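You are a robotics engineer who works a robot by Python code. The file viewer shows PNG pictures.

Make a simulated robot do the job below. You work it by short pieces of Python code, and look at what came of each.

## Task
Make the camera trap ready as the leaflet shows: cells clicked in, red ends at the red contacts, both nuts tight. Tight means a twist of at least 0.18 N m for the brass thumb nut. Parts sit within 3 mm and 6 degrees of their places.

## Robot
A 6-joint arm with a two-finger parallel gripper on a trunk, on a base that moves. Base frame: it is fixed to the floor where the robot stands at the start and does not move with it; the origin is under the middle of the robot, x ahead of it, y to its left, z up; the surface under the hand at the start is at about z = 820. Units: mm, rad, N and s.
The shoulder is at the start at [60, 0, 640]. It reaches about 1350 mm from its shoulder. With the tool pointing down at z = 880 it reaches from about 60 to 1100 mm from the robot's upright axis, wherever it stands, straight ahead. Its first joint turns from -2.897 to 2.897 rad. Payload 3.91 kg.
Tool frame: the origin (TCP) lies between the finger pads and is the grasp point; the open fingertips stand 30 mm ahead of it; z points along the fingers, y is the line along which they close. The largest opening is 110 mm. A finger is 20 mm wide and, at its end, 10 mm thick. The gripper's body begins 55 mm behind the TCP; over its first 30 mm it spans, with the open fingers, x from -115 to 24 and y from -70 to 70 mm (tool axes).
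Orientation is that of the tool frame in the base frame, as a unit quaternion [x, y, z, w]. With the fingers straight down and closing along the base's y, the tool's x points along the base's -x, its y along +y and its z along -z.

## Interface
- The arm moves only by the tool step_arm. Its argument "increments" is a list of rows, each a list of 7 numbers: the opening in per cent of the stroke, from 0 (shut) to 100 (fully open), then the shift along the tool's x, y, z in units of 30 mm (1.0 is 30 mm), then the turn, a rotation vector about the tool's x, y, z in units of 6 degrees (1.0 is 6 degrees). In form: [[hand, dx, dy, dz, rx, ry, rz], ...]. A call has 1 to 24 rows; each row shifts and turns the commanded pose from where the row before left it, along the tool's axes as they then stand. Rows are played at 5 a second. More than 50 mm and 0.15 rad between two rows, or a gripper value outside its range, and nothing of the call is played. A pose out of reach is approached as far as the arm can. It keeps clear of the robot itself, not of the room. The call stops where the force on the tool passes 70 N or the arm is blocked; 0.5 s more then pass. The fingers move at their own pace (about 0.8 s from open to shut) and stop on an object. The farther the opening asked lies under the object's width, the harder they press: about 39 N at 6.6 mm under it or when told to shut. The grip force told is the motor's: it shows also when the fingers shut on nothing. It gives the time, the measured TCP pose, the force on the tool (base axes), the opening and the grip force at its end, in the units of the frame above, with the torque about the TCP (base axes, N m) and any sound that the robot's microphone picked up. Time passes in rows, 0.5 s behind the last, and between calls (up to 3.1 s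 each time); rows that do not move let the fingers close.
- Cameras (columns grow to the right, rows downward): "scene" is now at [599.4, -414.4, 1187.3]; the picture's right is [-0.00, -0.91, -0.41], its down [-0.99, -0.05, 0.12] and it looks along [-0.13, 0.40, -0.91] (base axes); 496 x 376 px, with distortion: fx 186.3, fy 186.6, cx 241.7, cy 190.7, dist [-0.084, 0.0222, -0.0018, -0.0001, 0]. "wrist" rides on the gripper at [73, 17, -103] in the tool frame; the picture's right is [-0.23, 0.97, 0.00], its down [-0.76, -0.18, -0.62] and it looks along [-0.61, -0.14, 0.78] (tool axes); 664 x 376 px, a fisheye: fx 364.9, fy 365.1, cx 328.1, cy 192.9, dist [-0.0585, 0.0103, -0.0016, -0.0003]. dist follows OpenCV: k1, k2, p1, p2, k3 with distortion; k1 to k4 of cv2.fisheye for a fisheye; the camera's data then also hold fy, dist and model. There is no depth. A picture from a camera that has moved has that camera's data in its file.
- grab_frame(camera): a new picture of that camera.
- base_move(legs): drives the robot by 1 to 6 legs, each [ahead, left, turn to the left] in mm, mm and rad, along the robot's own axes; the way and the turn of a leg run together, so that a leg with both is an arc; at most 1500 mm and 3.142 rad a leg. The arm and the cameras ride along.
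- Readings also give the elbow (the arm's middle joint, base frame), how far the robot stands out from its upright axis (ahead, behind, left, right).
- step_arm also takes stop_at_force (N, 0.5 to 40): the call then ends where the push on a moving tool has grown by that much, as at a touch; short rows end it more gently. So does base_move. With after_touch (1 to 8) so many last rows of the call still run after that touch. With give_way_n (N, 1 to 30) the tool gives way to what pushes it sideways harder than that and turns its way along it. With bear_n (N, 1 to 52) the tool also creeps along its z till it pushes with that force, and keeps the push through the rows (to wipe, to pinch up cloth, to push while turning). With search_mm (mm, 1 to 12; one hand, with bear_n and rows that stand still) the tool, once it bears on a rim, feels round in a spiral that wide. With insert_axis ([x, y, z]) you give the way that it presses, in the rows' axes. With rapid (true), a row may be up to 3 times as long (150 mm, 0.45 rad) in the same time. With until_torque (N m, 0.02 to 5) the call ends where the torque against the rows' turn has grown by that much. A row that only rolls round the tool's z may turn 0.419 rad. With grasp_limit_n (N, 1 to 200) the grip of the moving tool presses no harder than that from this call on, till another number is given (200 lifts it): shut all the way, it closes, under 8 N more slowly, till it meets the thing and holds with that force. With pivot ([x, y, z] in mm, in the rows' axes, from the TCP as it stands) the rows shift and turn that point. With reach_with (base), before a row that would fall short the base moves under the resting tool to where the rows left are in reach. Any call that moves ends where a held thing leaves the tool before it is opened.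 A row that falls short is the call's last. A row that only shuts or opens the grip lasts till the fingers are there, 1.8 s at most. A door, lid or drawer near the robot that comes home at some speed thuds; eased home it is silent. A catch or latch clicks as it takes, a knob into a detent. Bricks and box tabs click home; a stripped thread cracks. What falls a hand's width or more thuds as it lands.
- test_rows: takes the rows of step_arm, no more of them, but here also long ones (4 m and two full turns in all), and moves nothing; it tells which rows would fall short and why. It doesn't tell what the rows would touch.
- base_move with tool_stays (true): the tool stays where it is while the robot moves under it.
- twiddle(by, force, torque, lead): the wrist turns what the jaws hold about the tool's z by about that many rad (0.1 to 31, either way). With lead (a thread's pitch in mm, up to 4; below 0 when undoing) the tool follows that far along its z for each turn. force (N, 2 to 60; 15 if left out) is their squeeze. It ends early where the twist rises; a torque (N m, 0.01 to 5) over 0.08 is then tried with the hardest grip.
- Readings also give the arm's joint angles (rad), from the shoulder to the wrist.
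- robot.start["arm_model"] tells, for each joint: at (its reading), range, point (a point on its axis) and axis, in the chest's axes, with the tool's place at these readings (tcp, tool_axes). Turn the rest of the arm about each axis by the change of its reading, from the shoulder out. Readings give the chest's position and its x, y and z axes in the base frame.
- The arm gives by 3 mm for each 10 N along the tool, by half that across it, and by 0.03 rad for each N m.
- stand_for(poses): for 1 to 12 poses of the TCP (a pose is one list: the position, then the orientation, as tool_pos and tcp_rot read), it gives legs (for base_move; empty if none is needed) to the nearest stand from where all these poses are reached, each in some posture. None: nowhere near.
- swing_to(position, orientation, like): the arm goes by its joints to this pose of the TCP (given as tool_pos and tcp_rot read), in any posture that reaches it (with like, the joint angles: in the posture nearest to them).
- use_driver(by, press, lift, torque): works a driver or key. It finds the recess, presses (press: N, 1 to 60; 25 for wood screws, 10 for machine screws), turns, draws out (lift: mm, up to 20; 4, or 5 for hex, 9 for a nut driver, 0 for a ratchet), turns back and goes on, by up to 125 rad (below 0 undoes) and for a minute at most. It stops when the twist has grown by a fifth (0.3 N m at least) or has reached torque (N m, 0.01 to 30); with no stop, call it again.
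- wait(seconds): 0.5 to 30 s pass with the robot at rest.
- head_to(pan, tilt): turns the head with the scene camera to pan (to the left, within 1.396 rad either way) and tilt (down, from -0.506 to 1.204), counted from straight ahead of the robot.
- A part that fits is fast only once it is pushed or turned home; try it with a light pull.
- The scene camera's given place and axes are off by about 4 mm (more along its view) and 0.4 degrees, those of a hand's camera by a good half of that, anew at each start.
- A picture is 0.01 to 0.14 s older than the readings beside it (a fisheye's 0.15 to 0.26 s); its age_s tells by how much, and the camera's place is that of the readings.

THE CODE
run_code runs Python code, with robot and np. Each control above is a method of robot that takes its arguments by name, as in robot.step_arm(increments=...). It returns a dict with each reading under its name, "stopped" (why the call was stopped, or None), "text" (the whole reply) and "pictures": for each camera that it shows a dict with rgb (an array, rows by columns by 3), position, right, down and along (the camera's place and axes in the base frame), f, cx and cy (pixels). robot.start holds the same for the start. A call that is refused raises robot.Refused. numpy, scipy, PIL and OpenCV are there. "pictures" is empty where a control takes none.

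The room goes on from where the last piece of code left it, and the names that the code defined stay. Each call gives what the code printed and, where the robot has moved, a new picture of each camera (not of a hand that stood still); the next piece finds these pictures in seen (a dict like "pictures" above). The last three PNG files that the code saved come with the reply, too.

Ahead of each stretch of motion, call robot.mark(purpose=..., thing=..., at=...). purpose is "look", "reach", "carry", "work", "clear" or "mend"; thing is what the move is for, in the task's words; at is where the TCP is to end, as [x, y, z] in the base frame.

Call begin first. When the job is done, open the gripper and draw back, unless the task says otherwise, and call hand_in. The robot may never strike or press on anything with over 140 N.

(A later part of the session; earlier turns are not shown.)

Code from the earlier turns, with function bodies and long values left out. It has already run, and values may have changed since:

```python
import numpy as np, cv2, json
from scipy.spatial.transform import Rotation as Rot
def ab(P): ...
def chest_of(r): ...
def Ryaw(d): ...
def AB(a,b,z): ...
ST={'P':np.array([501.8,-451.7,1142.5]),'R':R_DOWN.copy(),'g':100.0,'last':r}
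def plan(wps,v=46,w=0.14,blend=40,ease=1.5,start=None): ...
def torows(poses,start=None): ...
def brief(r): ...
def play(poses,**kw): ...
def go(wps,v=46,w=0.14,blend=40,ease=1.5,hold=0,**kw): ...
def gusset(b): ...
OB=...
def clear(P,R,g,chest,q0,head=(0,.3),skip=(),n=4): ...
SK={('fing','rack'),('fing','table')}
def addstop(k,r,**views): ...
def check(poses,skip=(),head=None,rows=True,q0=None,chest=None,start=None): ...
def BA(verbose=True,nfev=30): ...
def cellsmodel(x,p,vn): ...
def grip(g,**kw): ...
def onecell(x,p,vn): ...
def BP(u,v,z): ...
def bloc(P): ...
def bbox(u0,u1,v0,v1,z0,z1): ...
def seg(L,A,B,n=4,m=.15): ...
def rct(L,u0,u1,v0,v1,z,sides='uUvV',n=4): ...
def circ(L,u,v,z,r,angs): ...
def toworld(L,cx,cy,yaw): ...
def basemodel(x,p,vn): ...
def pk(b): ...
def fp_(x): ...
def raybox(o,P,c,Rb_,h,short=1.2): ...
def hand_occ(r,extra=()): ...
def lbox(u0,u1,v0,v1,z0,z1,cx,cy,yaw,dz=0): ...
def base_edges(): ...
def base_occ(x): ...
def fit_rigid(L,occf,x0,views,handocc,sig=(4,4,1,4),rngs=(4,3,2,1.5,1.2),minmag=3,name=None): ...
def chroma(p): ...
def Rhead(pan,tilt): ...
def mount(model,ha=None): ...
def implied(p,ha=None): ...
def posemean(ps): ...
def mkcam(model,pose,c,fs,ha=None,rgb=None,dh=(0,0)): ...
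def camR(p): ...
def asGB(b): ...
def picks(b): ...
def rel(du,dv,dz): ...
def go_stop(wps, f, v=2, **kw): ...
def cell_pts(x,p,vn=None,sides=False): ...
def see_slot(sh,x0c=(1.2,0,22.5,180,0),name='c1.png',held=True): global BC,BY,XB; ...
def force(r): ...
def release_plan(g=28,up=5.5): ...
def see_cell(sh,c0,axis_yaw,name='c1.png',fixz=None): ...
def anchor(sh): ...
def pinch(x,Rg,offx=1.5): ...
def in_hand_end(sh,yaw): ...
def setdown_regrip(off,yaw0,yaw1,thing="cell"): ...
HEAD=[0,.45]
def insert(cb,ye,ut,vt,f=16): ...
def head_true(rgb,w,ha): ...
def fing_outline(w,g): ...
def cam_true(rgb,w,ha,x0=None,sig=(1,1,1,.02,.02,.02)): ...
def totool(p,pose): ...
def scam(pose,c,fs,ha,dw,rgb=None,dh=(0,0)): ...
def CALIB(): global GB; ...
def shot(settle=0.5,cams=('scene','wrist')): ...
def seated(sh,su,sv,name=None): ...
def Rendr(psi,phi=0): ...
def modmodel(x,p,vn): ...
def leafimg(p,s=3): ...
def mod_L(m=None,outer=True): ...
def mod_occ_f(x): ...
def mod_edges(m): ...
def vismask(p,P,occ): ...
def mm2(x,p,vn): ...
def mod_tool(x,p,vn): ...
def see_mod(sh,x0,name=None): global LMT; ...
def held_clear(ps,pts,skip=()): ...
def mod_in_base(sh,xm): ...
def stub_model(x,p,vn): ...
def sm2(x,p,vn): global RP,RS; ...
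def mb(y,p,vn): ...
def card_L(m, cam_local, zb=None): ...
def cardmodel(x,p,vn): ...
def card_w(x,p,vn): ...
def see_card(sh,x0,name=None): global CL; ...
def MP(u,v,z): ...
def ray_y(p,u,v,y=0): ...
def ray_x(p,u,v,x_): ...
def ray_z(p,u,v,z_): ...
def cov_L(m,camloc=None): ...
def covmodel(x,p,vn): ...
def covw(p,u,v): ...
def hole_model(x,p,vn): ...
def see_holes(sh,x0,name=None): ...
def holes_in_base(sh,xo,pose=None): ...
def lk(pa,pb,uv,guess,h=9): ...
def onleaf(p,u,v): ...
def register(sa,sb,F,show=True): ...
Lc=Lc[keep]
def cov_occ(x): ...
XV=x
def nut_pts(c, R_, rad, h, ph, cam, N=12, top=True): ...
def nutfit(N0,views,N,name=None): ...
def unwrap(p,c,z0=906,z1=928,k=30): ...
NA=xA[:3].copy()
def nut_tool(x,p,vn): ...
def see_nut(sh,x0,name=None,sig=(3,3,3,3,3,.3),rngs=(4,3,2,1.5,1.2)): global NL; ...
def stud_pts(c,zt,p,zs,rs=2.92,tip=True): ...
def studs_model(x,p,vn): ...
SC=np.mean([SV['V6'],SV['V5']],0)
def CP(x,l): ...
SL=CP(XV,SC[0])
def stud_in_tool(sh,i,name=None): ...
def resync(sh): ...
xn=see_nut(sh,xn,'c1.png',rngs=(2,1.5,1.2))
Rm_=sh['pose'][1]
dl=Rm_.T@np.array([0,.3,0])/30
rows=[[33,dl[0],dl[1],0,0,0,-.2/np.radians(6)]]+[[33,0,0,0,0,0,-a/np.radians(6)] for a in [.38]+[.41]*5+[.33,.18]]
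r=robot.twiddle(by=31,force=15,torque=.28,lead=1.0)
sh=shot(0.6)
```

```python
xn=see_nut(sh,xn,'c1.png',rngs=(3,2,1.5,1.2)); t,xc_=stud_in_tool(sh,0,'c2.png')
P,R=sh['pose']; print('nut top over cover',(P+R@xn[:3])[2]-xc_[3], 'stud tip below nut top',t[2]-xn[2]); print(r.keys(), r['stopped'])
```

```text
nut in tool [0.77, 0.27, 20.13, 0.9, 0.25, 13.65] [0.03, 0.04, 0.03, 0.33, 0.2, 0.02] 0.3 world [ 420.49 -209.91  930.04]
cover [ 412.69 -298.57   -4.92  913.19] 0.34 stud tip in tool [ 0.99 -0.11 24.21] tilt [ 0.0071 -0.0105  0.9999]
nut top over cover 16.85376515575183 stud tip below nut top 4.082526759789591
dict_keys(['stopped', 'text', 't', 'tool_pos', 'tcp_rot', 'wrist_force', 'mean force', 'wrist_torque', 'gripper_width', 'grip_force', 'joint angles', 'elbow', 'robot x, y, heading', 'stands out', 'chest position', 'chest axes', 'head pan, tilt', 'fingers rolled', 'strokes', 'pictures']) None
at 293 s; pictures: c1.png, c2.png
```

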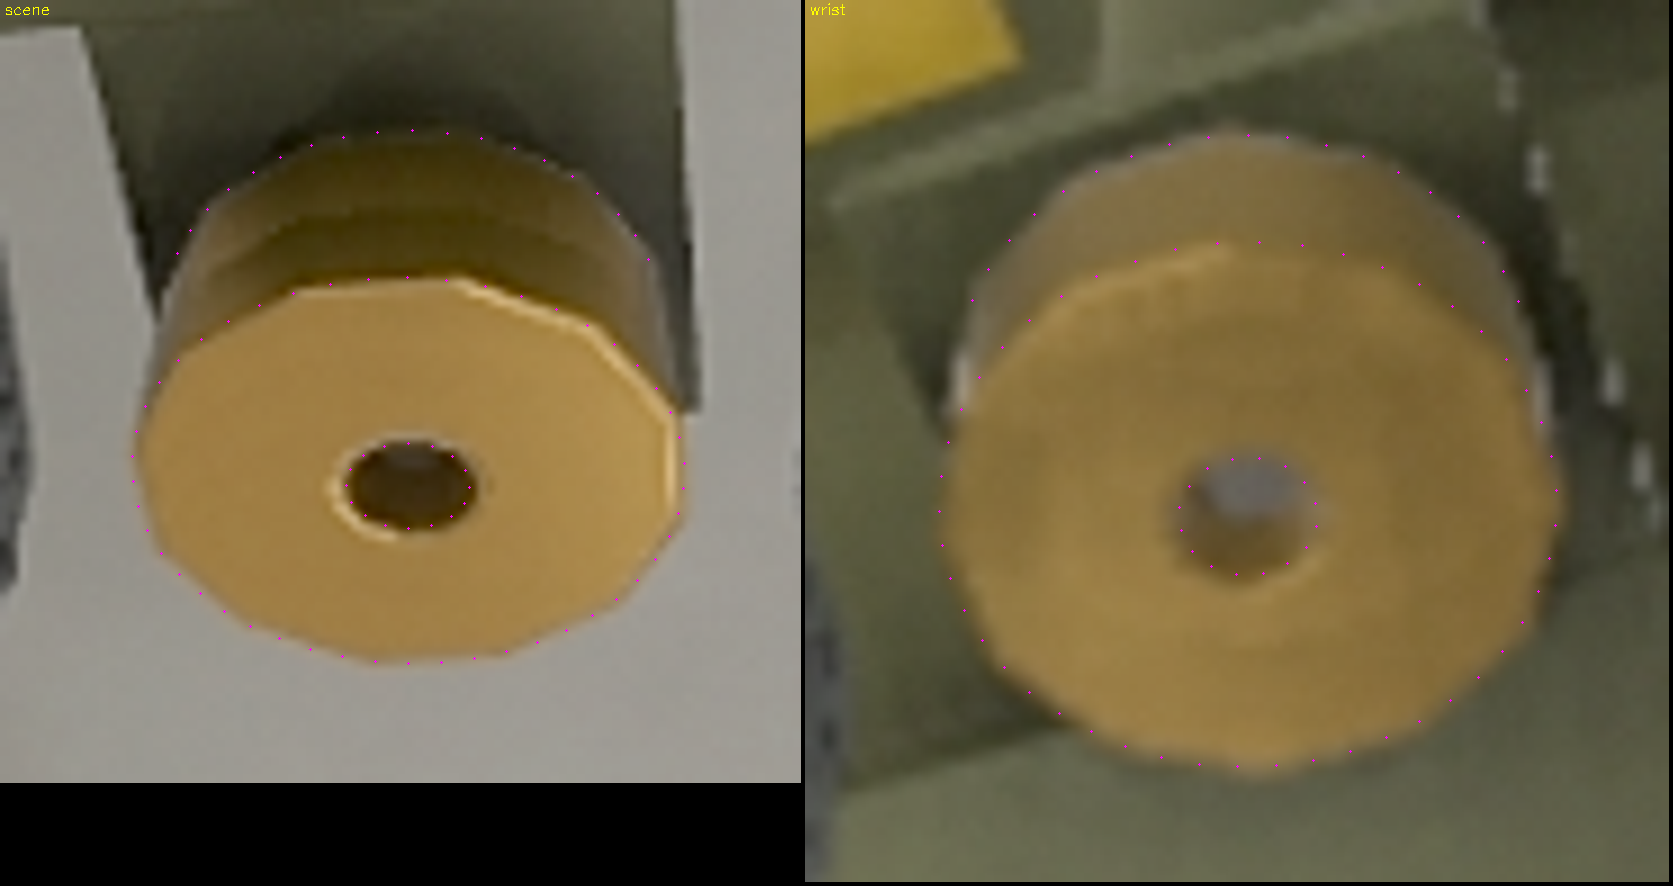

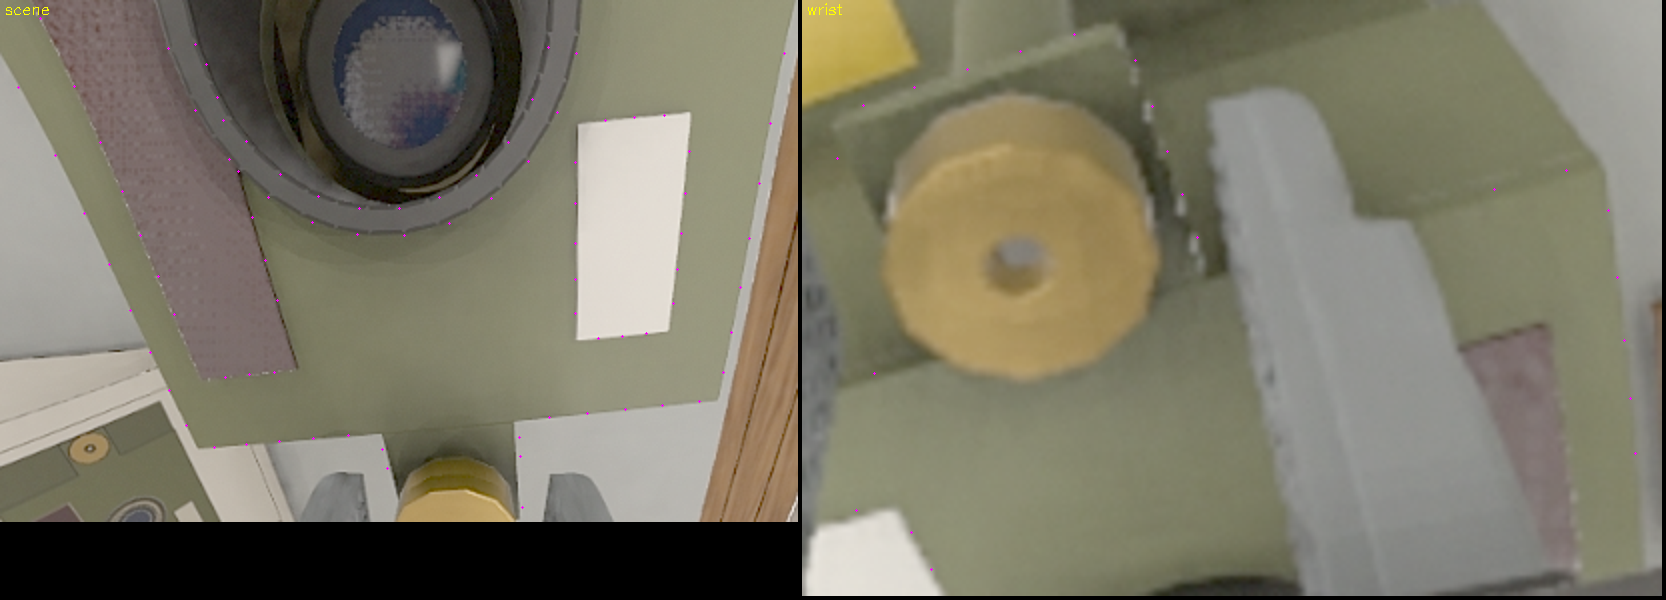

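```python
def back_rows(sh,xn,g=33,ang=3.14,dz=0):
    # swing the open hand back about the nut's axis, straightening and centring on the way
    P,R=sh['pose']; c=P+R@xn[:3]; yaw=np.degrees(np.arctan2(-R[1,0],-R[0,0])); 
    Pt=np.r_[c[:2]-(Ryaw(yaw)@[0,0,0])[:2],P[2]+dz]; steps=np.array([.2,.38]+[.41]*int(round((ang-1.09)/.41))+[.33,.18]); steps*=ang/steps.sum()
    ps=[(Pt,Ryaw(yaw+np.degrees(a)),g) for a in np.cumsum(steps)]
    # first a small row that only straightens and centres
    ST['P'],ST['R'],ST['g']=P.copy(),R.copy(),g
    return [(Pt,Ryaw(yaw+5),g)]+[(Pt,Ryaw(yaw+5+np.degrees(a)*(1-np.radians(5)/ang)),g) for a in np.cumsum(steps)]
ps=back_rows(sh,xn); print(np.round(torows(ps),2))
r=play(ps)
r=robot.twiddle(by=18,force=15,torque=.28,lead=1.0); brief(r); print(r['text'][-300:])
sh=shot(0.6); shN6=sh
xn=see_nut(sh,[0,0,20.2,0,0,13.65],'c1.png',rngs=(3,2,1.5,1.2)); t,xc_=stud_in_tool(sh,0,'c2.png')
P,R=sh['pose']; print('nut top over cover',(P+R@xn[:3])[2]-xc_[3], 'stud tip below nut top',t[2]-xn[2])
```

```text
[[ 3.30e+01  2.00e-02  2.00e-02  0.00e+00  1.00e-01  7.00e-02 -8.30e-01]
 [ 3.30e+01  0.00e+00  0.00e+00  0.00e+00  0.00e+00  0.00e+00 -1.86e+00]
 [ 3.30e+01  0.00e+00  0.00e+00  0.00e+00  0.00e+00  0.00e+00 -3.53e+00]
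 [ 3.30e+01  0.00e+00  0.00e+00  0.00e+00  0.00e+00  0.00e+00 -3.81e+00]
 [ 3.30e+01  0.00e+00  0.00e+00  0.00e+00  0.00e+00  0.00e+00 -3.81e+00]
 [ 3.30e+01  0.00e+00  0.00e+00  0.00e+00  0.00e+00  0.00e+00 -3.81e+00]
 [ 3.30e+01  0.00e+00  0.00e+00  0.00e+00  0.00e+00  0.00e+00 -3.81e+00]
 [ 3.30e+01  0.00e+00  0.00e+00  0.00e+00  0.00e+00  0.00e+00 -3.81e+00]
 [ 3.30e+01  0.00e+00  0.00e+00  0.00e+00  0.00e+00  0.00e+00 -3.06e+00]
 [ 3.30e+01  0.00e+00  0.00e+00  0.00e+00  0.00e+00  0.00e+00 -1.67e+00]]
t 295.1 stop: None | pos [ 420.7 -209.8  950.6] ab [ 442.7 -158.3  950.6] err [0.2 0.1 0.4] [ 0.22 -0.27 -0.12] | F [-0.5, -0.7, 0.6] T [0.01, 0.02, 0.01] | w 36.1 gf 0.1 | q [0.323, 0.049, 0.0, 1.737, -0.002, 1.347, -0.475]
   > joints allow a turn about the tool's z of: [3.491, -2.443]
t 320.2 stop: the twist at the wrist rose to the torque asked for | pos [ 421.3 -210.9  949.1] ab [ 443.4 -159.3  949.1] err [ 0.8 -1.  -1.1] [ -0.26  -0.06 -38.33] | F [0.1, -0.9, -0.2] T [-0.03, -0.04, -0.02] | w 42.6 gf 0.1 | q [0.325, 0.052, 0.0, 1.735, -0.002, 1.356, 0.19]
   > mean force: [0.01, 0.06, 0.25]
   > fingers rolled: 3.718
   > strokes: 4
   > stopped: the twist at the wrist rose to the torque asked for
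, 1.209]
stands out: [766.0, 305.0, 305.0, 305.0]
chest position: [27.6, -691.3, 638.4]
chest axes: [[0.354, 0.9352, -0.0032], [-0.9352, 0.354, 0.0007], [0.0018, 0.0027, 1.0]]
head pan, tilt: [0.002, 0.449]
fingers rolled: 3.718
strokes: 4
stopped: the twist at the wrist rose to the torque asked for
nut in tool [0.36, 0.06, 19.64, -0.12, 0.01, 13.73] [0.03, 0.03, 0.03, 0.28, 0.2, 0.02] 0.24 world [ 421.54 -210.5   928.93]
cover [ 413.6  -299.45   -4.85  913.17] 0.31 stud tip in tool [ 0.79  0.41 22.64] tilt [-0.0038  0.0034  1.    ]
nut top over cover 15.763283002050002 stud tip below nut top 2.9978189430686797
at 321 s; pictures: scene, wrist, c1.png, c2.png
```

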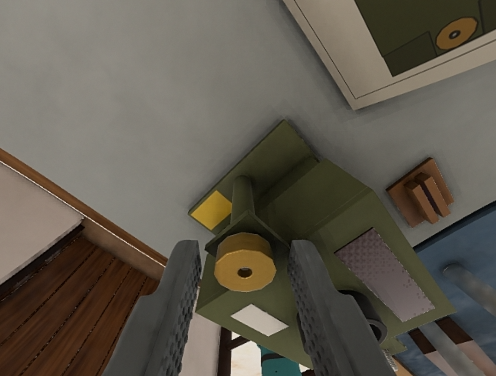

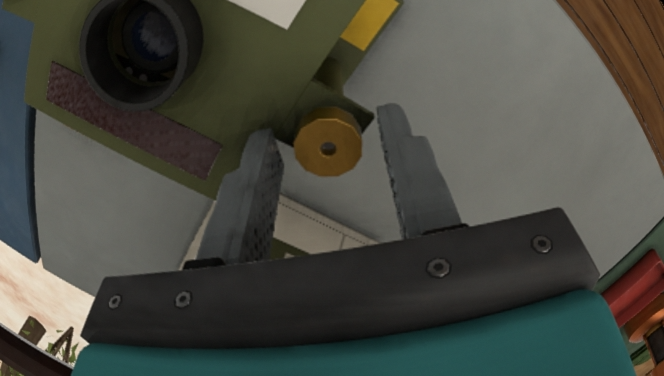

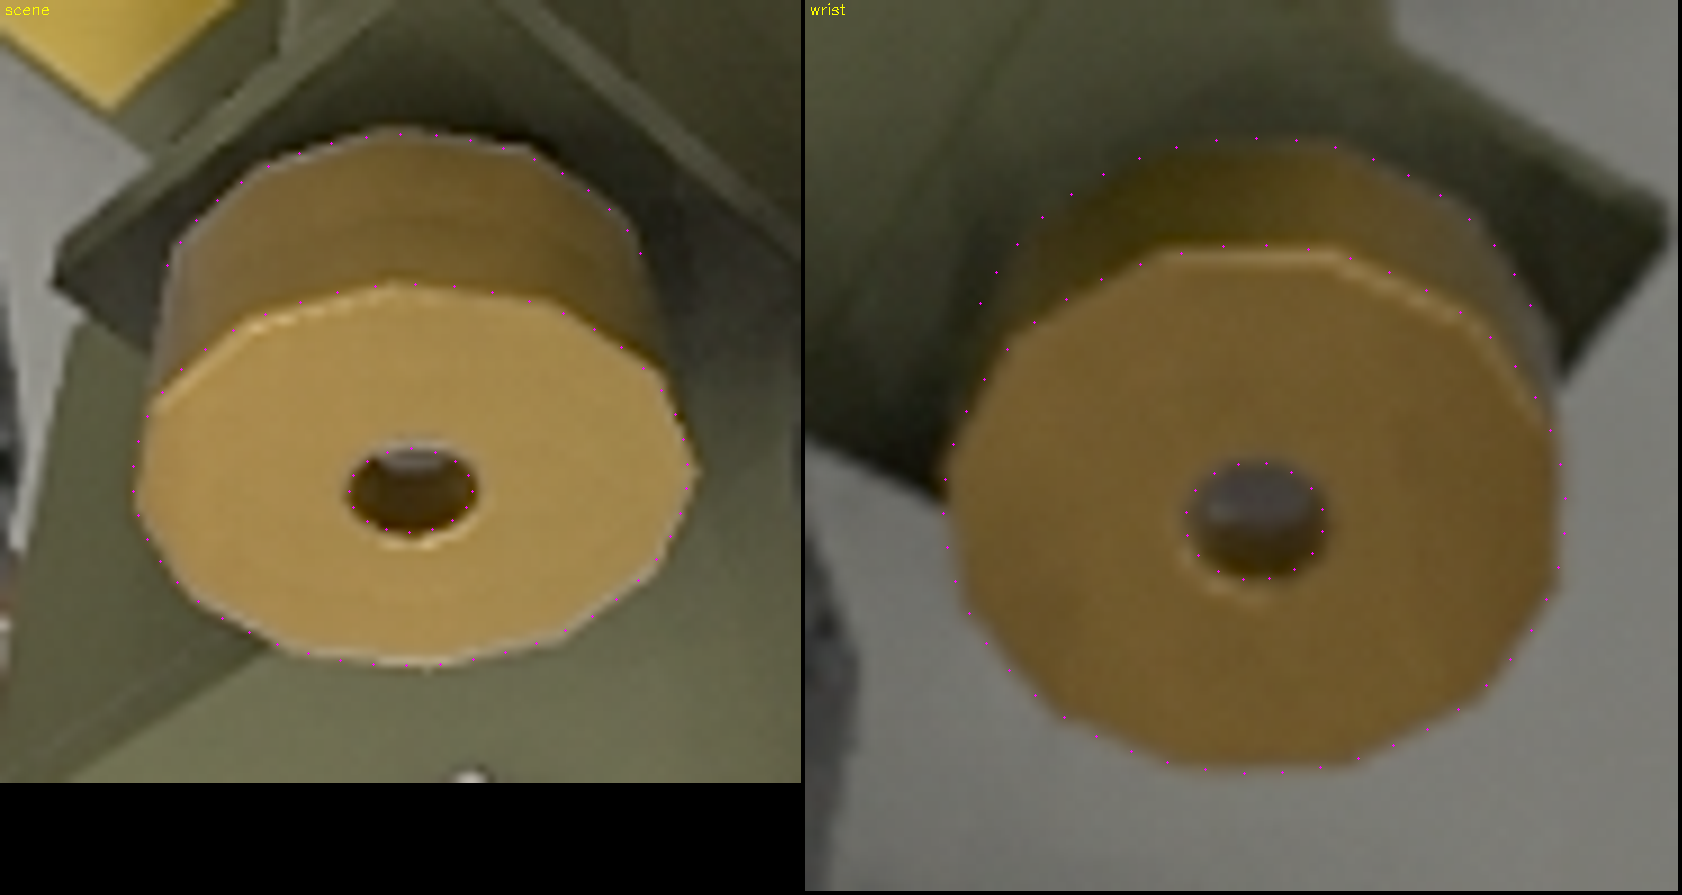

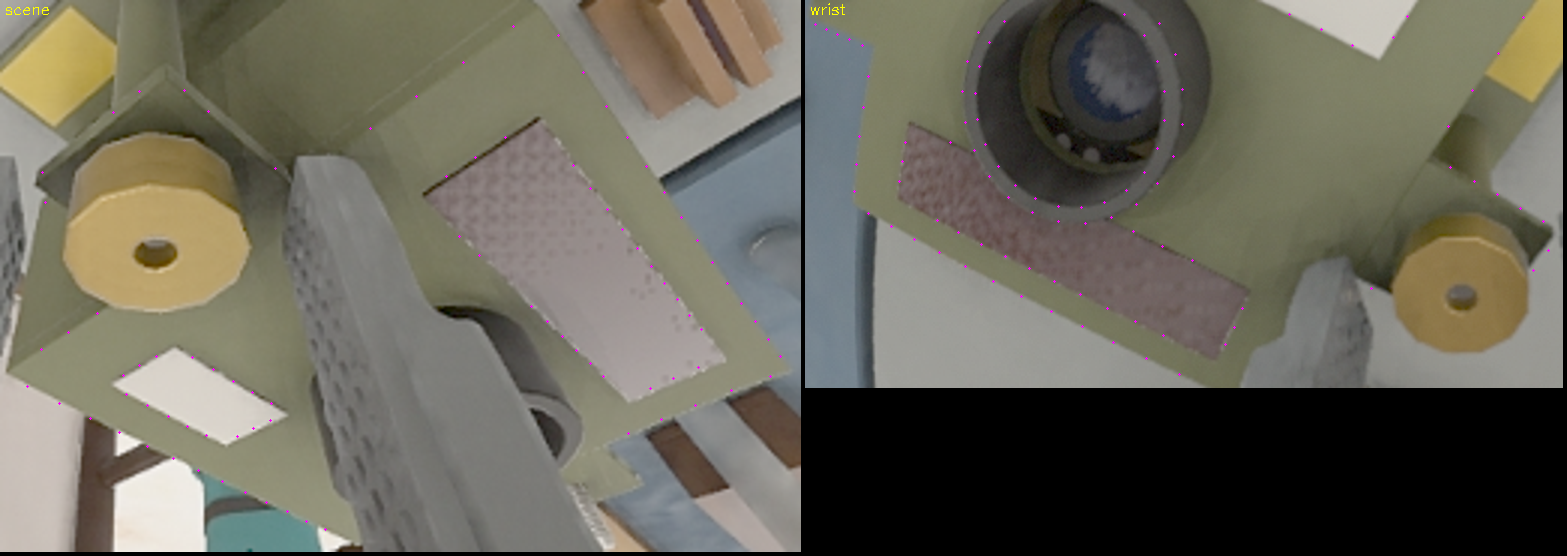

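```python
XV=xc_.copy(); XV[3]=913.2
resync(sh); ST['g']=38
OB.pop('nutB',None); OB['nutL']=bbox(-14,14,75,103,913,929)
ch=chest_of(ST['last']); q0=np.array(ST['last']['joint angles'])
def Rt(yaw,t): return Ryaw(yaw)@Rot.from_rotvec([0,np.radians(t),0]).as_matrix()
def nutgrasp(yaw,t,top=836.6,c=None):
    R_=Rt(yaw,t); c=NA if c is None else c
    # finger's end 2 mm over the table at its lower corner; pad centred on the disc
    G=np.r_[c[:2],top-5.4]; zlow=top-15.5+2.5
    d=(G[2]-zlow-10*abs(np.sin(np.radians(t))))/np.cos(np.radians(t))
    return G-R_[:,2]*(30-d),R_,d
res=[]
for yaw in range(-120,200,15):
    for t in (-30,-25,-20,-15,-10,0,10,15,20,25,30):
        P_,R_,d=nutgrasp(yaw,t); qq=q0.copy(); qq[6]=-np.radians(yaw-33); qq[0]=.63
        o,q,lim,c_=clear(P_,R_,38,ch,qq,HEAD,SK|{'nutA'},3)
        if c_<1e-6: res.append((o[0][0],yaw,t,round(d,1),o,round(lim,2)))
for t in (0,10,15,20,25,30):
    for x_ in sorted([x_ for x_ in res if abs(x_[2])==t],key=lambda x_:-x_[0])[:3]: print(x_)
print(np.degrees(Rot.from_matrix(Ryaw(85.4).T@Rendr(20)).as_rotvec()))
```

```text
(-34.4, -120, 0, np.float64(7.6), [(-34.4, 'fore', 'leaf'), (4.3, 'wcam', 'rail'), (11.8, 'body', 'rail')], np.float64(0.33))
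(-34.4, -105, 0, np.float64(7.6), [(-34.4, 'fore', 'leaf'), (13.6, 'body', 'rail'), (22.4, 'wcam', 'rail')], np.float64(0.57))
(-34.4, 165, 0, np.float64(7.6), [(-34.4, 'fore', 'leaf'), (-18.6, 'wcam', 'rail'), (14.4, 'head', 'gusR')], np.float64(0.57))
(-1.8, 120, -10, np.float64(6.0), [(-1.8, 'fore', 'leaf'), (2.0, 'body', 'rail'), (8.9, 'wcam', 'rail')], np.float64(0.58))
(-3.0, -75, 10, np.float64(6.0), [(-3.0, 'fore', 'leaf'), (4.4, 'neck', 'rail'), (5.5, 'body', 'rail')], np.float64(0.64))
(-3.0, 105, -10, np.float64(6.0), [(-3.0, 'fore', 'leaf'), (5.5, 'body', 'rail'), (32.9, 'flange', 'rail')], np.float64(0.64))
(8.3, -90, 15, np.float64(5.2), [(8.3, 'fore', 'leaf'), (13.4, 'body', 'rail'), (29.3, 'neck', 'rail')], np.float64(0.75))
(8.3, 90, -15, np.float64(5.2), [(8.3, 'fore', 'leaf'), (13.4, 'body', 'rail'), (33.6, 'head', 'rail')], np.float64(0.75))
(1.7, 105, -15, np.float64(5.2), [(1.7, 'body', 'rail'), (13.2, 'fore', 'leaf'), (27.2, 'flange', 'rail')], np.float64(0.66))
(13.6, -105, 20, np.float64(4.4), [(13.6, 'fore', 'leaf'), (21.2, 'body', 'rail'), (33.6, 'head', 'table')], np.float64(0.75))
(13.6, 75, -20, np.float64(4.4), [(13.6, 'fore', 'leaf'), (21.0, 'head', 'rail'), (21.2, 'body', 'rail')], np.float64(0.9))
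(11.5, -90, 20, np.float64(4.4), [(11.5, 'body', 'rail'), (23.8, 'fore', 'leaf'), (27.8, 'neck', 'rail')], np.float64(0.8))
(23.0, -105, 25, np.float64(3.7), [(23.0, 'body', 'rail'), (25.7, 'head', 'table'), (26.9, 'fore', 'leaf')], np.float64(0.82))
(21.5, 75, -25, np.float64(3.7), [(21.5, 'head', 'rail'), (23.0, 'body', 'rail'), (26.9, 'fore', 'leaf')], np.float64(0.97))
(10.5, -120, 25, np.float64(3.7), [(10.5, 'fore', 'leaf'), (25.7, 'head', 'table'), (31.0, 'wrist', 'leaf')], np.float64(0.51))
(22.5, 75, -30, np.float64(3.0), [(22.5, 'head', 'rail'), (24.9, 'body', 'rail'), (41.1, 'fore', 'leaf')], np.float64(1.04))
(18.8, 60, -30, np.float64(3.0), [(18.8, 'head', 'rail'), (21.7, 'fore', 'leaf'), (30.4, 'wrist', 'leaf')], np.float64(1.15))
(17.5, -120, 30, np.float64(3.0), [(17.5, 'head', 'table'), (21.7, 'fore', 'leaf'), (30.4, 'wrist', 'leaf')], np.float64(0.58))
[ 1.85656140e-15 -2.00000000e+01  3.72135774e-16]
at 321 s; pictures: none, as the robot has not moved
```

```python
for yaw in (72,76,80,84):
    for t in (-21,-23,-25):
        P_,R_,d=nutgrasp(yaw,t); qq=q0.copy(); qq[6]=-np.radians(yaw-33); qq[0]=.63
        o,q,lim,c_=clear(P_,R_,38,ch,qq,HEAD,SK|{'nutA'},4); print(yaw,t,o)
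YA,TA=77,-24
Pg,Rg,d=nutgrasp(YA,TA); P0=ST['P'].copy(); y0=np.degrees(np.arctan2(-ST['R'][1,0],-ST['R'][0,0])); print(y0,ab(Pg))
Pg1=Pg+[0,0,22]
ps=plan([(P0+[0,0,36],None),(AB(560,-315,985),Rt(62,-8),38),(AB(775,-320,945),Rt(YA,-18)),(np.r_[(Pg1+AB(-8,-60,0))[:2],890],Rg),(Pg1,Rg)],blend=[18,90,70,30],v=44,ease=2)
check(ps,SK|{'nutA'}); print([ab(p[0]).round().tolist() for p in ps])
```

```text
72 -21 [(13.3, 'fore', 'leaf'), (19.3, 'head', 'rail'), (23.2, 'body', 'rail'), (48.5, 'body', 'gusR')]
72 -23 [(18.5, 'fore', 'leaf'), (19.7, 'head', 'rail'), (24.1, 'body', 'rail'), (48.3, 'body', 'gusR')]
72 -25 [(20.1, 'head', 'rail'), (24.2, 'fore', 'leaf'), (25.1, 'body', 'rail'), (48.3, 'body', 'gusR')]
76 -21 [(17.0, 'fore', 'leaf'), (21.1, 'body', 'rail'), (21.7, 'head', 'rail'), (48.0, 'flange', 'rail')]
76 -23 [(21.7, 'body', 'rail'), (21.8, 'head', 'rail'), (22.2, 'fore', 'leaf'), (48.1, 'flange', 'rail')]
76 -25 [(22.0, 'head', 'rail'), (22.4, 'body', 'rail'), (27.8, 'fore', 'leaf'), (48.2, 'flange', 'rail')]
80 -21 [(19.3, 'body', 'rail'), (20.0, 'fore', 'leaf'), (24.2, 'head', 'rail'), (44.0, 'flange', 'rail')]
80 -23 [(19.6, 'body', 'rail'), (24.1, 'head', 'rail'), (25.9, 'fore', 'leaf'), (43.7, 'flange', 'rail')]
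80 -25 [(20.0, 'body', 'rail'), (24.1, 'head', 'rail'), (31.4, 'fore', 'leaf'), (43.3, 'flange', 'rail')]
84 -21 [(17.7, 'body', 'rail'), (22.7, 'fore', 'leaf'), (26.9, 'head', 'rail'), (39.9, 'flange', 'rail')]
84 -23 [(17.8, 'body', 'rail'), (26.5, 'head', 'rail'), (28.7, 'fore', 'leaf'), (39.2, 'flange', 'rail')]
84 -25 [(17.8, 'body', 'rail'), (26.3, 'head', 'rail'), (34.9, 'fore', 'leaf'), (38.5, 'flange', 'rail')]
39.8578485462769 [829.3 -94.7 855.1]
17 rows; joint margin 0.6 q end [ 0.71  0.51  0.    1.27  0.35  1.1  -0.96] | [(0.9, 'fing', 'nutL', 0), (16.5, 'fing', 'earsOn', 0), (16.7, 'fing', 'covOn', 0), (17.4, 'fing', 'studL', 0), (20.5, 'body', 'rail', 16), (20.6, 'head', 'rail', 16)]
   test: every row is in reach
[[444.0, -158.0, 960.0], [452.0, -170.0, 984.0], [478.0, -205.0, 985.0], [504.0, -240.0, 985.0], [533.0, -273.0, 984.0], [569.0, -298.0, 981.0], [609.0, -312.0, 975.0], [652.0, -317.0, 968.0], [695.0, -318.0, 960.0], [737.0, -315.0, 951.0], [773.0, -294.0, 938.0], [792.0, -258.0, 924.0], [804.0, -218.0, 911.0], [815.0, -178.0, 898.0], [824.0, -137.0, 886.0], [828.0, -105.0, 879.0], [829.0, -95.0, 877.0]]
at 321 s; pictures: scene, wrist
```

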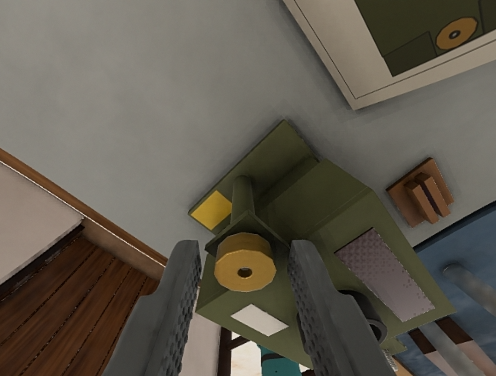

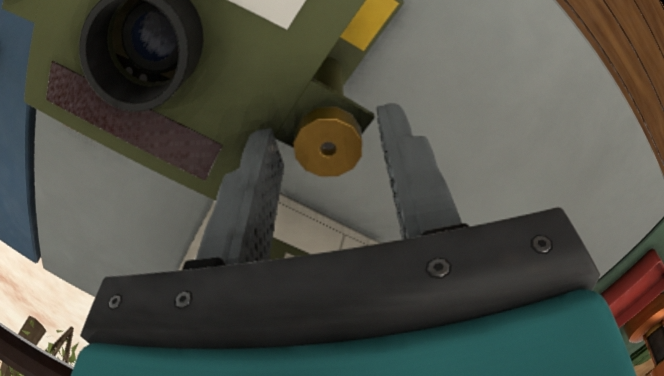

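```python
robot.mark(purpose='clear',thing='first brass thumb nut',at=(P0+[0,0,28]).round().tolist())
r=go([(P0+[0,0,28],None)],v=20,ease=1)
ps=plan([(AB(560,-318,988),Rt(62,-8),38),(AB(775,-322,945),Rt(YA,-18)),(np.r_[(Pg1+AB(-8,-60,0))[:2],890],Rg),(Pg1,Rg)],blend=[90,70,30],v=42,ease=2.5)
check(ps,SK|{'nutA'}); check(ps[:-3],SK|{'nutA','rail','nutL','studL','earsOn','covOn','hoodOn'},rows=False)
robot.mark(purpose='reach',thing='second brass thumb nut',at=Pg.round().tolist())
r=play(ps)
sh=shot(0.6); shA1=sh
P,R=sh['pose']; xn=see_nut(sh,np.r_[R.T@(NA-P),0,-TA,13.65],'c1.png',sig=(3,3,3,2,2,.3))
```

```text
t 321.9 stop: None | pos [ 422.  -211.1  977. ] ab [ 444.1 -159.4  977. ] err [ 0.1 -0.9  0.4] [ 0.03 -0.01 -0.09] | F [-0.7, -0.7, 0.8] T [0.01, -0.03, 0.0] | w 42.6 gf 0.0 | q [0.325, 0.045, 0.0, 1.691, -0.002, 1.405, 0.19]
   > joints allow a turn about the tool's z of: [2.793, -3.142]
18 rows; joint margin 0.61 q end [ 0.71  0.51  0.    1.27  0.35  1.1  -0.96] | [(18.0, 'fing', 'nutL', 0), (20.5, 'body', 'rail', 17), (20.6, 'head', 'rail', 17), (21.7, 'fing', 'hoodOn', 1), (22.9, 'fing', 'studL', 1), (23.6, 'fore', 'leaf', 17)]
   test: every row is in reach
15 rows; joint margin 0.61 q end [ 0.77  0.42  0.    1.38  0.36  1.1  -1.03] | [(59.1, 'head', 'leaf', 8), (60.1, 'wrist', 'leaf', 14), (60.3, 'neck', 'leaf', 12), (69.3, 'body', 'leaf', 14), (69.5, 'fore', 'leaf', 14), (72.0, 'head', 'gusR', 14)]
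t 326.2 stop: None | pos [ 811.3 -192.4  876.6] ab [828.4 -94.5 876.6] err [-0.8  0.3 -0.5] [-0.12 -0.18  0.26] | F [0.2, 0.6, -1.4] T [0.0, -0.01, -0.01] | w 42.6 gf 0.0 | q [0.709, 0.497, 0.0, 1.285, 0.347, 1.093, -0.967]
   > joints allow a turn about the tool's z of: [3.84, -1.92]
nut in tool [6.67, -1.16, 42.91, 0.49, 23.66, 13.73] [0.03, 0.03, 0.05, 0.34, 0.26, 0.03] 0.25 world [ 815.06 -181.37  835.19]
at 327 s; pictures: scene, wrist, c1.png
```

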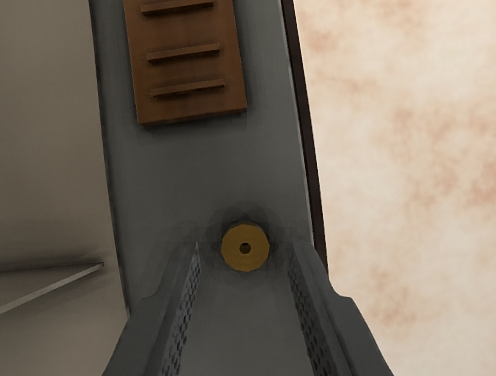

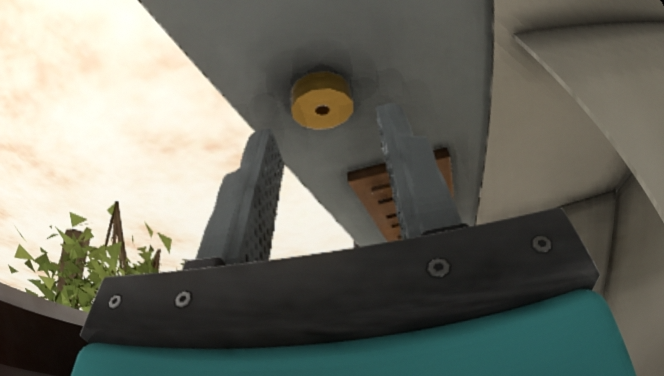

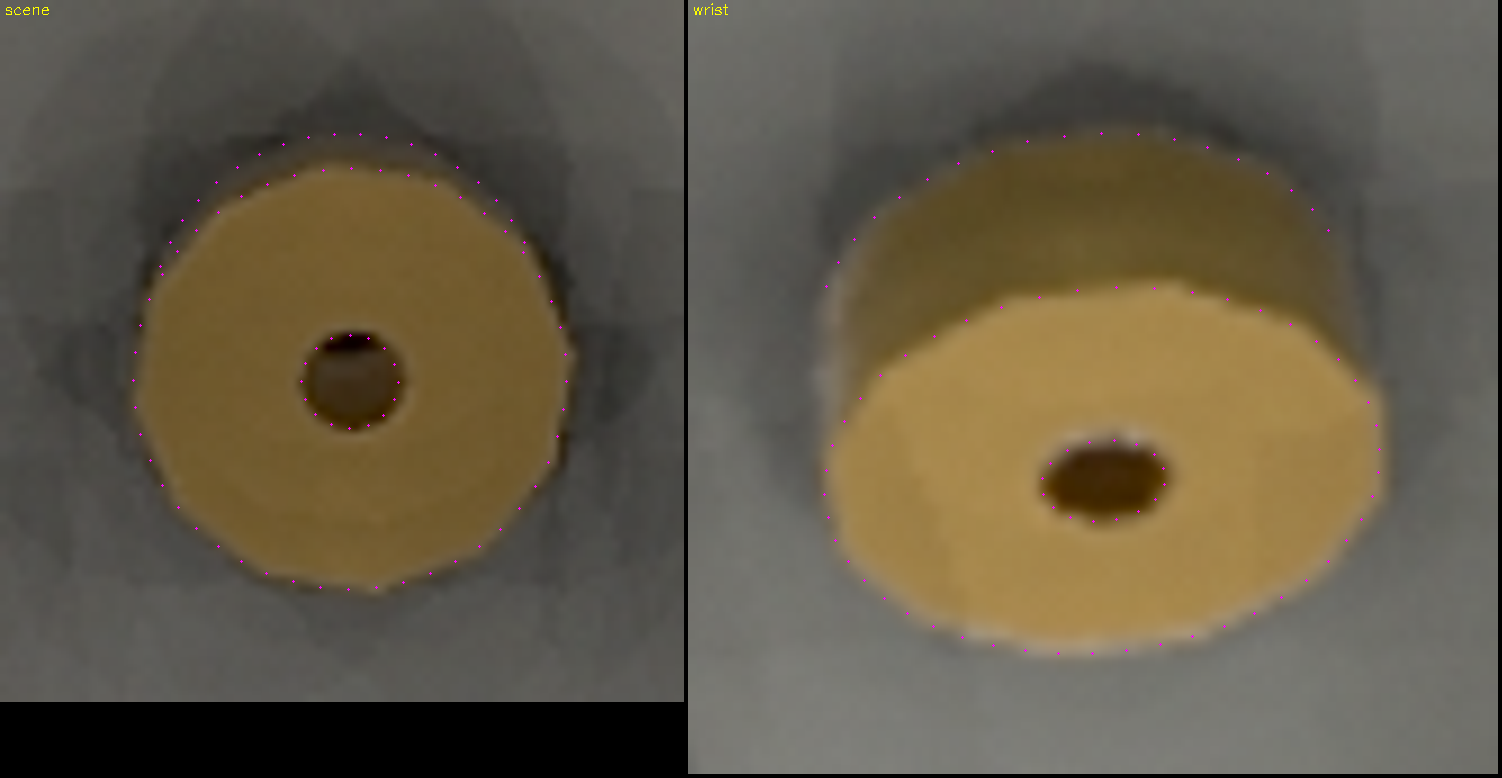

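```python
NA=sh['pose'][0]+sh['pose'][1]@xn[:3]; offc=ST['P']-sh['pose'][0]
YA,TA=69,-25
Pg,Rg,d=nutgrasp(YA,TA,top=NA[2],c=NA); print(Pg,d,offc)
ps=plan([(Pg+offc+[0,0,10],Rg),(Pg+offc,Rg)],v=9,w=.07,blend=4,ease=1); check(ps,SK|{'nutA'})
r=play(ps)
r=grip(5,grasp_limit_n=20)
sh=shot(0.5); shA2=sh
P,R=sh['pose']; xn=see_nut(sh,np.r_[R.T@(NA-P),0,-TA,13.65],'c1.png',sig=(3,3,3,2,2,.3))
```

```text
[ 811.08295634 -191.73541689  853.61006658] 3.7225956025649762 [ 0.89473189 -0.53183498 -0.03135883]
5 rows; joint margin 0.93 q end [ 0.7   0.49  0.    1.34  0.33  0.99 -0.84] | [(16.3, 'head', 'rail', 2), (19.6, 'fore', 'leaf', 2), (20.9, 'body', 'rail', 0), (43.2, 'wrist', 'leaf', 2), (47.2, 'body', 'gusR', 4), (47.5, 'fing', 'rail', 0)]
   test: every row is in reach
t 328.1 stop: None | pos [ 811.  -191.3  854.1] ab [828.  -93.5 854.1] err [-1.   1.   0.5] [-0.06  0.13  0.16] | F [0.4, 0.0, -0.2] T [-0.02, 0.0, -0.02] | w 42.6 gf 0.0 | q [0.702, 0.487, 0.0, 1.344, 0.333, 0.991, -0.841]
   > joints allow a turn about the tool's z of: [3.84, -2.094]
t 329.5 stop: None | pos [ 810.9 -191.4  854.2] ab [827.9 -93.6 854.2] err [-1.1  0.9  0.6] [-0.15  0.2   0.27] | F [0.7, 0.9, -0.3] T [0.05, -0.01, 0.03] | w 27.4 gf 17.7 | q [0.702, 0.487, 0.0, 1.344, 0.332, 0.993, -0.84]
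   > mean force: [0.21, 0.2, -0.09]
   > joints allow a turn about the tool's z of: [3.84, -2.094]
nut in tool [-1.74, -0.12, 22.26, 0.97, 24.53, 13.76] [0.03, 0.04, 0.04, 0.33, 0.24, 0.03] 0.29 world [ 815.06 -181.81  835.12]
at 330 s; pictures: scene, wrist, c1.png
```

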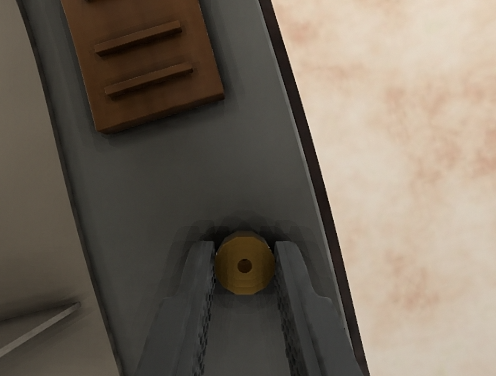

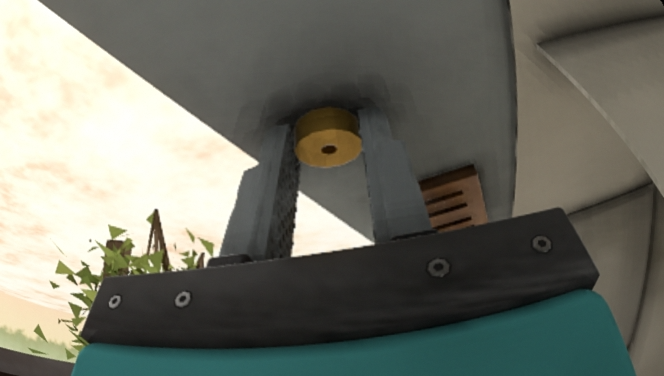

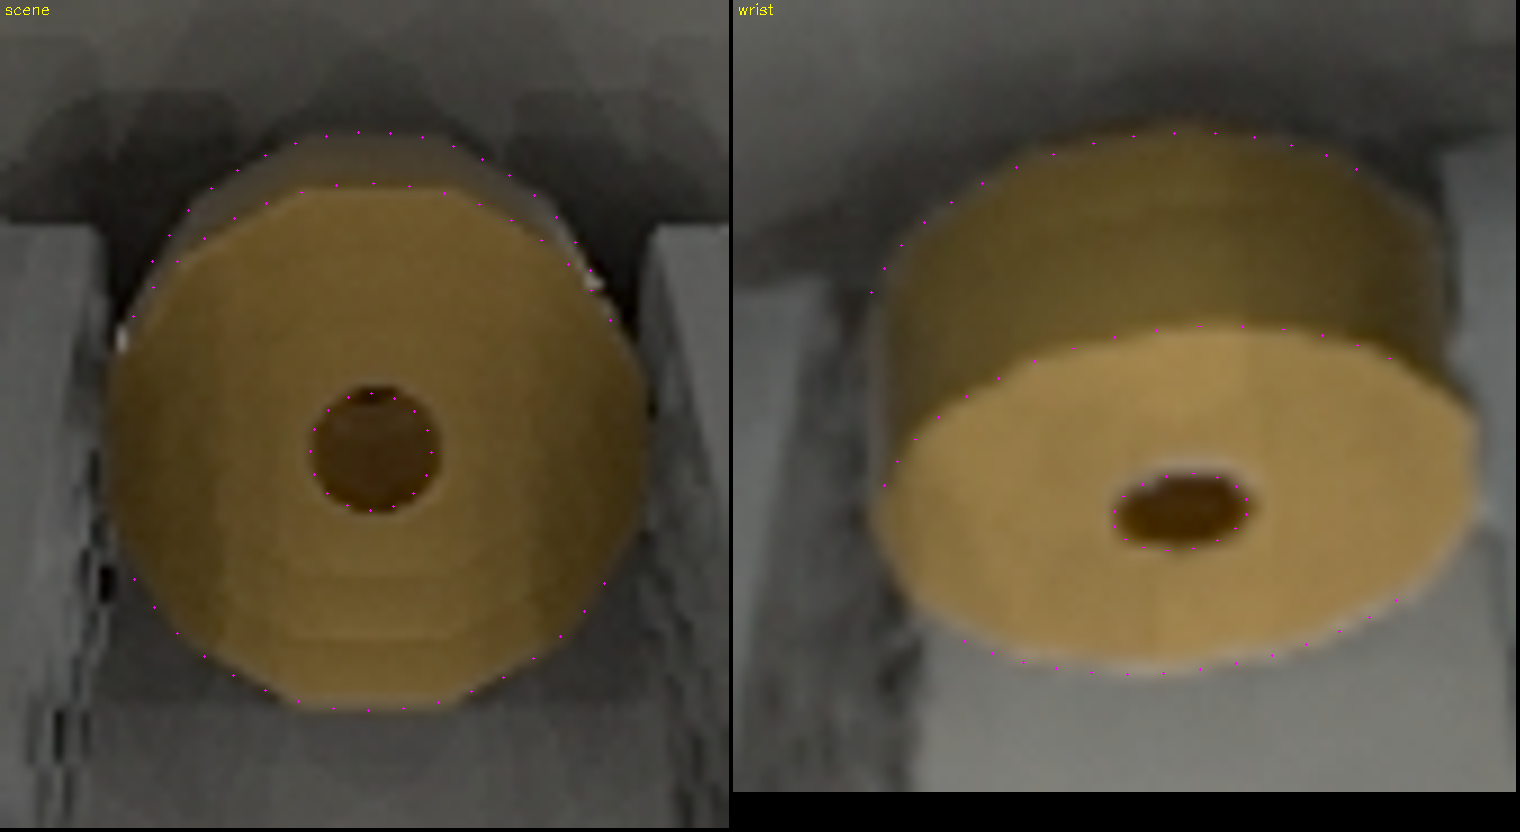

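```python
SR=CP(XV,SC[1]); print(SR)
P0=ST['P'].copy(); YS=176; Rs_=Rt(YS,TA)
Ps_=SR+[0,0,15.5+4]-Rs_@xn[:3]+[0,0.8,0]
ps=plan([(P0+[-3,-14,28],Rt(73,TA)),(AB(800,-250,915),Rt(82,TA)),(AB(740,-330,950),Rt(100,TA)),(np.r_[Ps_[:2]+[8,0],990],Rs_),(Ps_,Rs_)],blend=[14,50,70,16],v=42,ease=2)
check(ps,SK|{'nutA'}); check(ps[4:],SK|{'nutA','rail','nutL','studR','earsOn','covOn','hoodOn'},rows=False); print([ab(p[0]).round().tolist() for p in ps])
```

```text
[ 406.51915059 -388.09246594  925.9659522 ]
19 rows; joint margin 0.28 q end [ 0.65 -0.05  0.    1.85  0.25  1.69 -2.53] | [(10.4, 'fing', 'studR', 18), (17.4, 'head', 'rail', 0), (20.5, 'fing', 'earsOn', 18), (21.1, 'fing', 'covOn', 18), (23.7, 'fore', 'leaf', 0), (24.1, 'body', 'rail', 0)]
   test: every row is in reach
15 rows; joint margin 0.28 q end [ 0.65 -0.05  0.    1.85  0.25  1.69 -2.53] | [(62.6, 'neck', 'leaf', 0), (63.1, 'fing', 'wallR', 14), (68.5, 'wcam', 'bleaf', 3), (70.4, 'head', 'leaf', 1), (87.7, 'body', 'pipes', 8), (92.1, 'wrist', 'bleaf', 3)]
[[829.0, -99.0, 863.0], [826.0, -119.0, 884.0], [818.0, -158.0, 893.0], [810.0, -198.0, 903.0], [800.0, -236.0, 913.0], [783.0, -271.0, 924.0], [760.0, -302.0, 938.0], [733.0, -320.0, 948.0], [706.0, -328.0, 954.0], [678.0, -331.0, 959.0], [650.0, -332.0, 963.0], [622.0, -332.0, 967.0], [595.0, -333.0, 971.0], [567.0, -333.0, 976.0], [539.0, -334.0, 980.0], [511.0, -334.0, 984.0], [483.0, -334.0, 988.0], [464.0, -335.0, 974.0], [461.0, -336.0, 965.0]]
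at 330 s; pictures: scene, wrist
```

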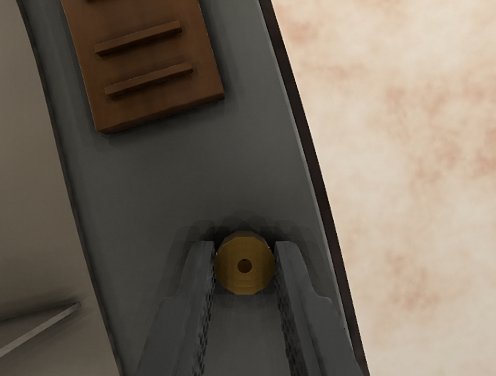

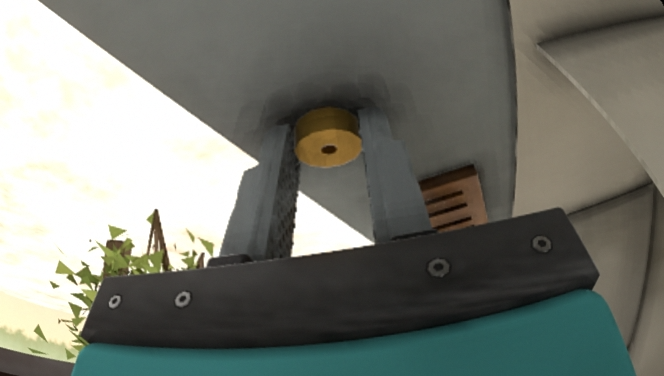

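```python
robot.mark(purpose='carry',thing='second brass thumb nut',at=(Ps_-[0,0,11]).round().tolist())
r=play(ps)
sh=shot(0.6); shA3=sh
xn=see_nut(sh,xn,'c1.png',sig=(3,3,3,2,2,.3),rngs=(2,1.5,1.2))
xc_,md2,nv=fit_rigid(Lc,cov_occ,XV,sh['w'],hand_occ(sh['r'],[([0,0,27],[15,14,9])]),name='c2.png'); print(xc_.round(2),md2,nv)
P,R=sh['pose']; Rn_=R@Rot.from_rotvec(np.radians([xn[3],xn[4],0])).as_matrix()
nb=P+R@xn[:3]+Rn_[:,2]*15.5; st=CP(xc_,SC[1]); print('nut axis',Rn_[:,2].round(3),'nut bottom',nb.round(2),'stud',st.round(2),'diff',(st-nb).round(2))
```

```text
t 334.5 stop: None | pos [ 416.2 -388.6  967.6] ab [ 459.5 -336.3  967.6] err [-1.3 -0.4  2.7] [ 0.15 -0.27 -0.03] | F [0.4, -0.5, -1.0] T [-0.03, -0.04, 0.0] | w 27.4 gf 16.6 | q [0.651, -0.052, 0.0, 1.854, 0.253, 1.693, -2.529]
   > joints allow a turn about the tool's z of: [5.411, -0.349]
nut in tool [-1.43, -0.24, 21.96, 0.26, 24.59, 13.61] [0.03, 0.04, 0.04, 0.39, 0.22, 0.03] 0.29 world [ 405.33 -387.73  947.73]
[ 413.54 -298.53   -5.37  914.19] 0.4636266631811612 {'scene': 131, 'wrist': 143}
nut axis [-0.004  0.007 -1.   ] nut bottom [ 405.27 -387.62  932.23] stud [ 405.65 -387.11  926.95] diff [ 0.38  0.51 -5.28]
at 335 s; pictures: scene, wrist, c1.png, c2.png
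```

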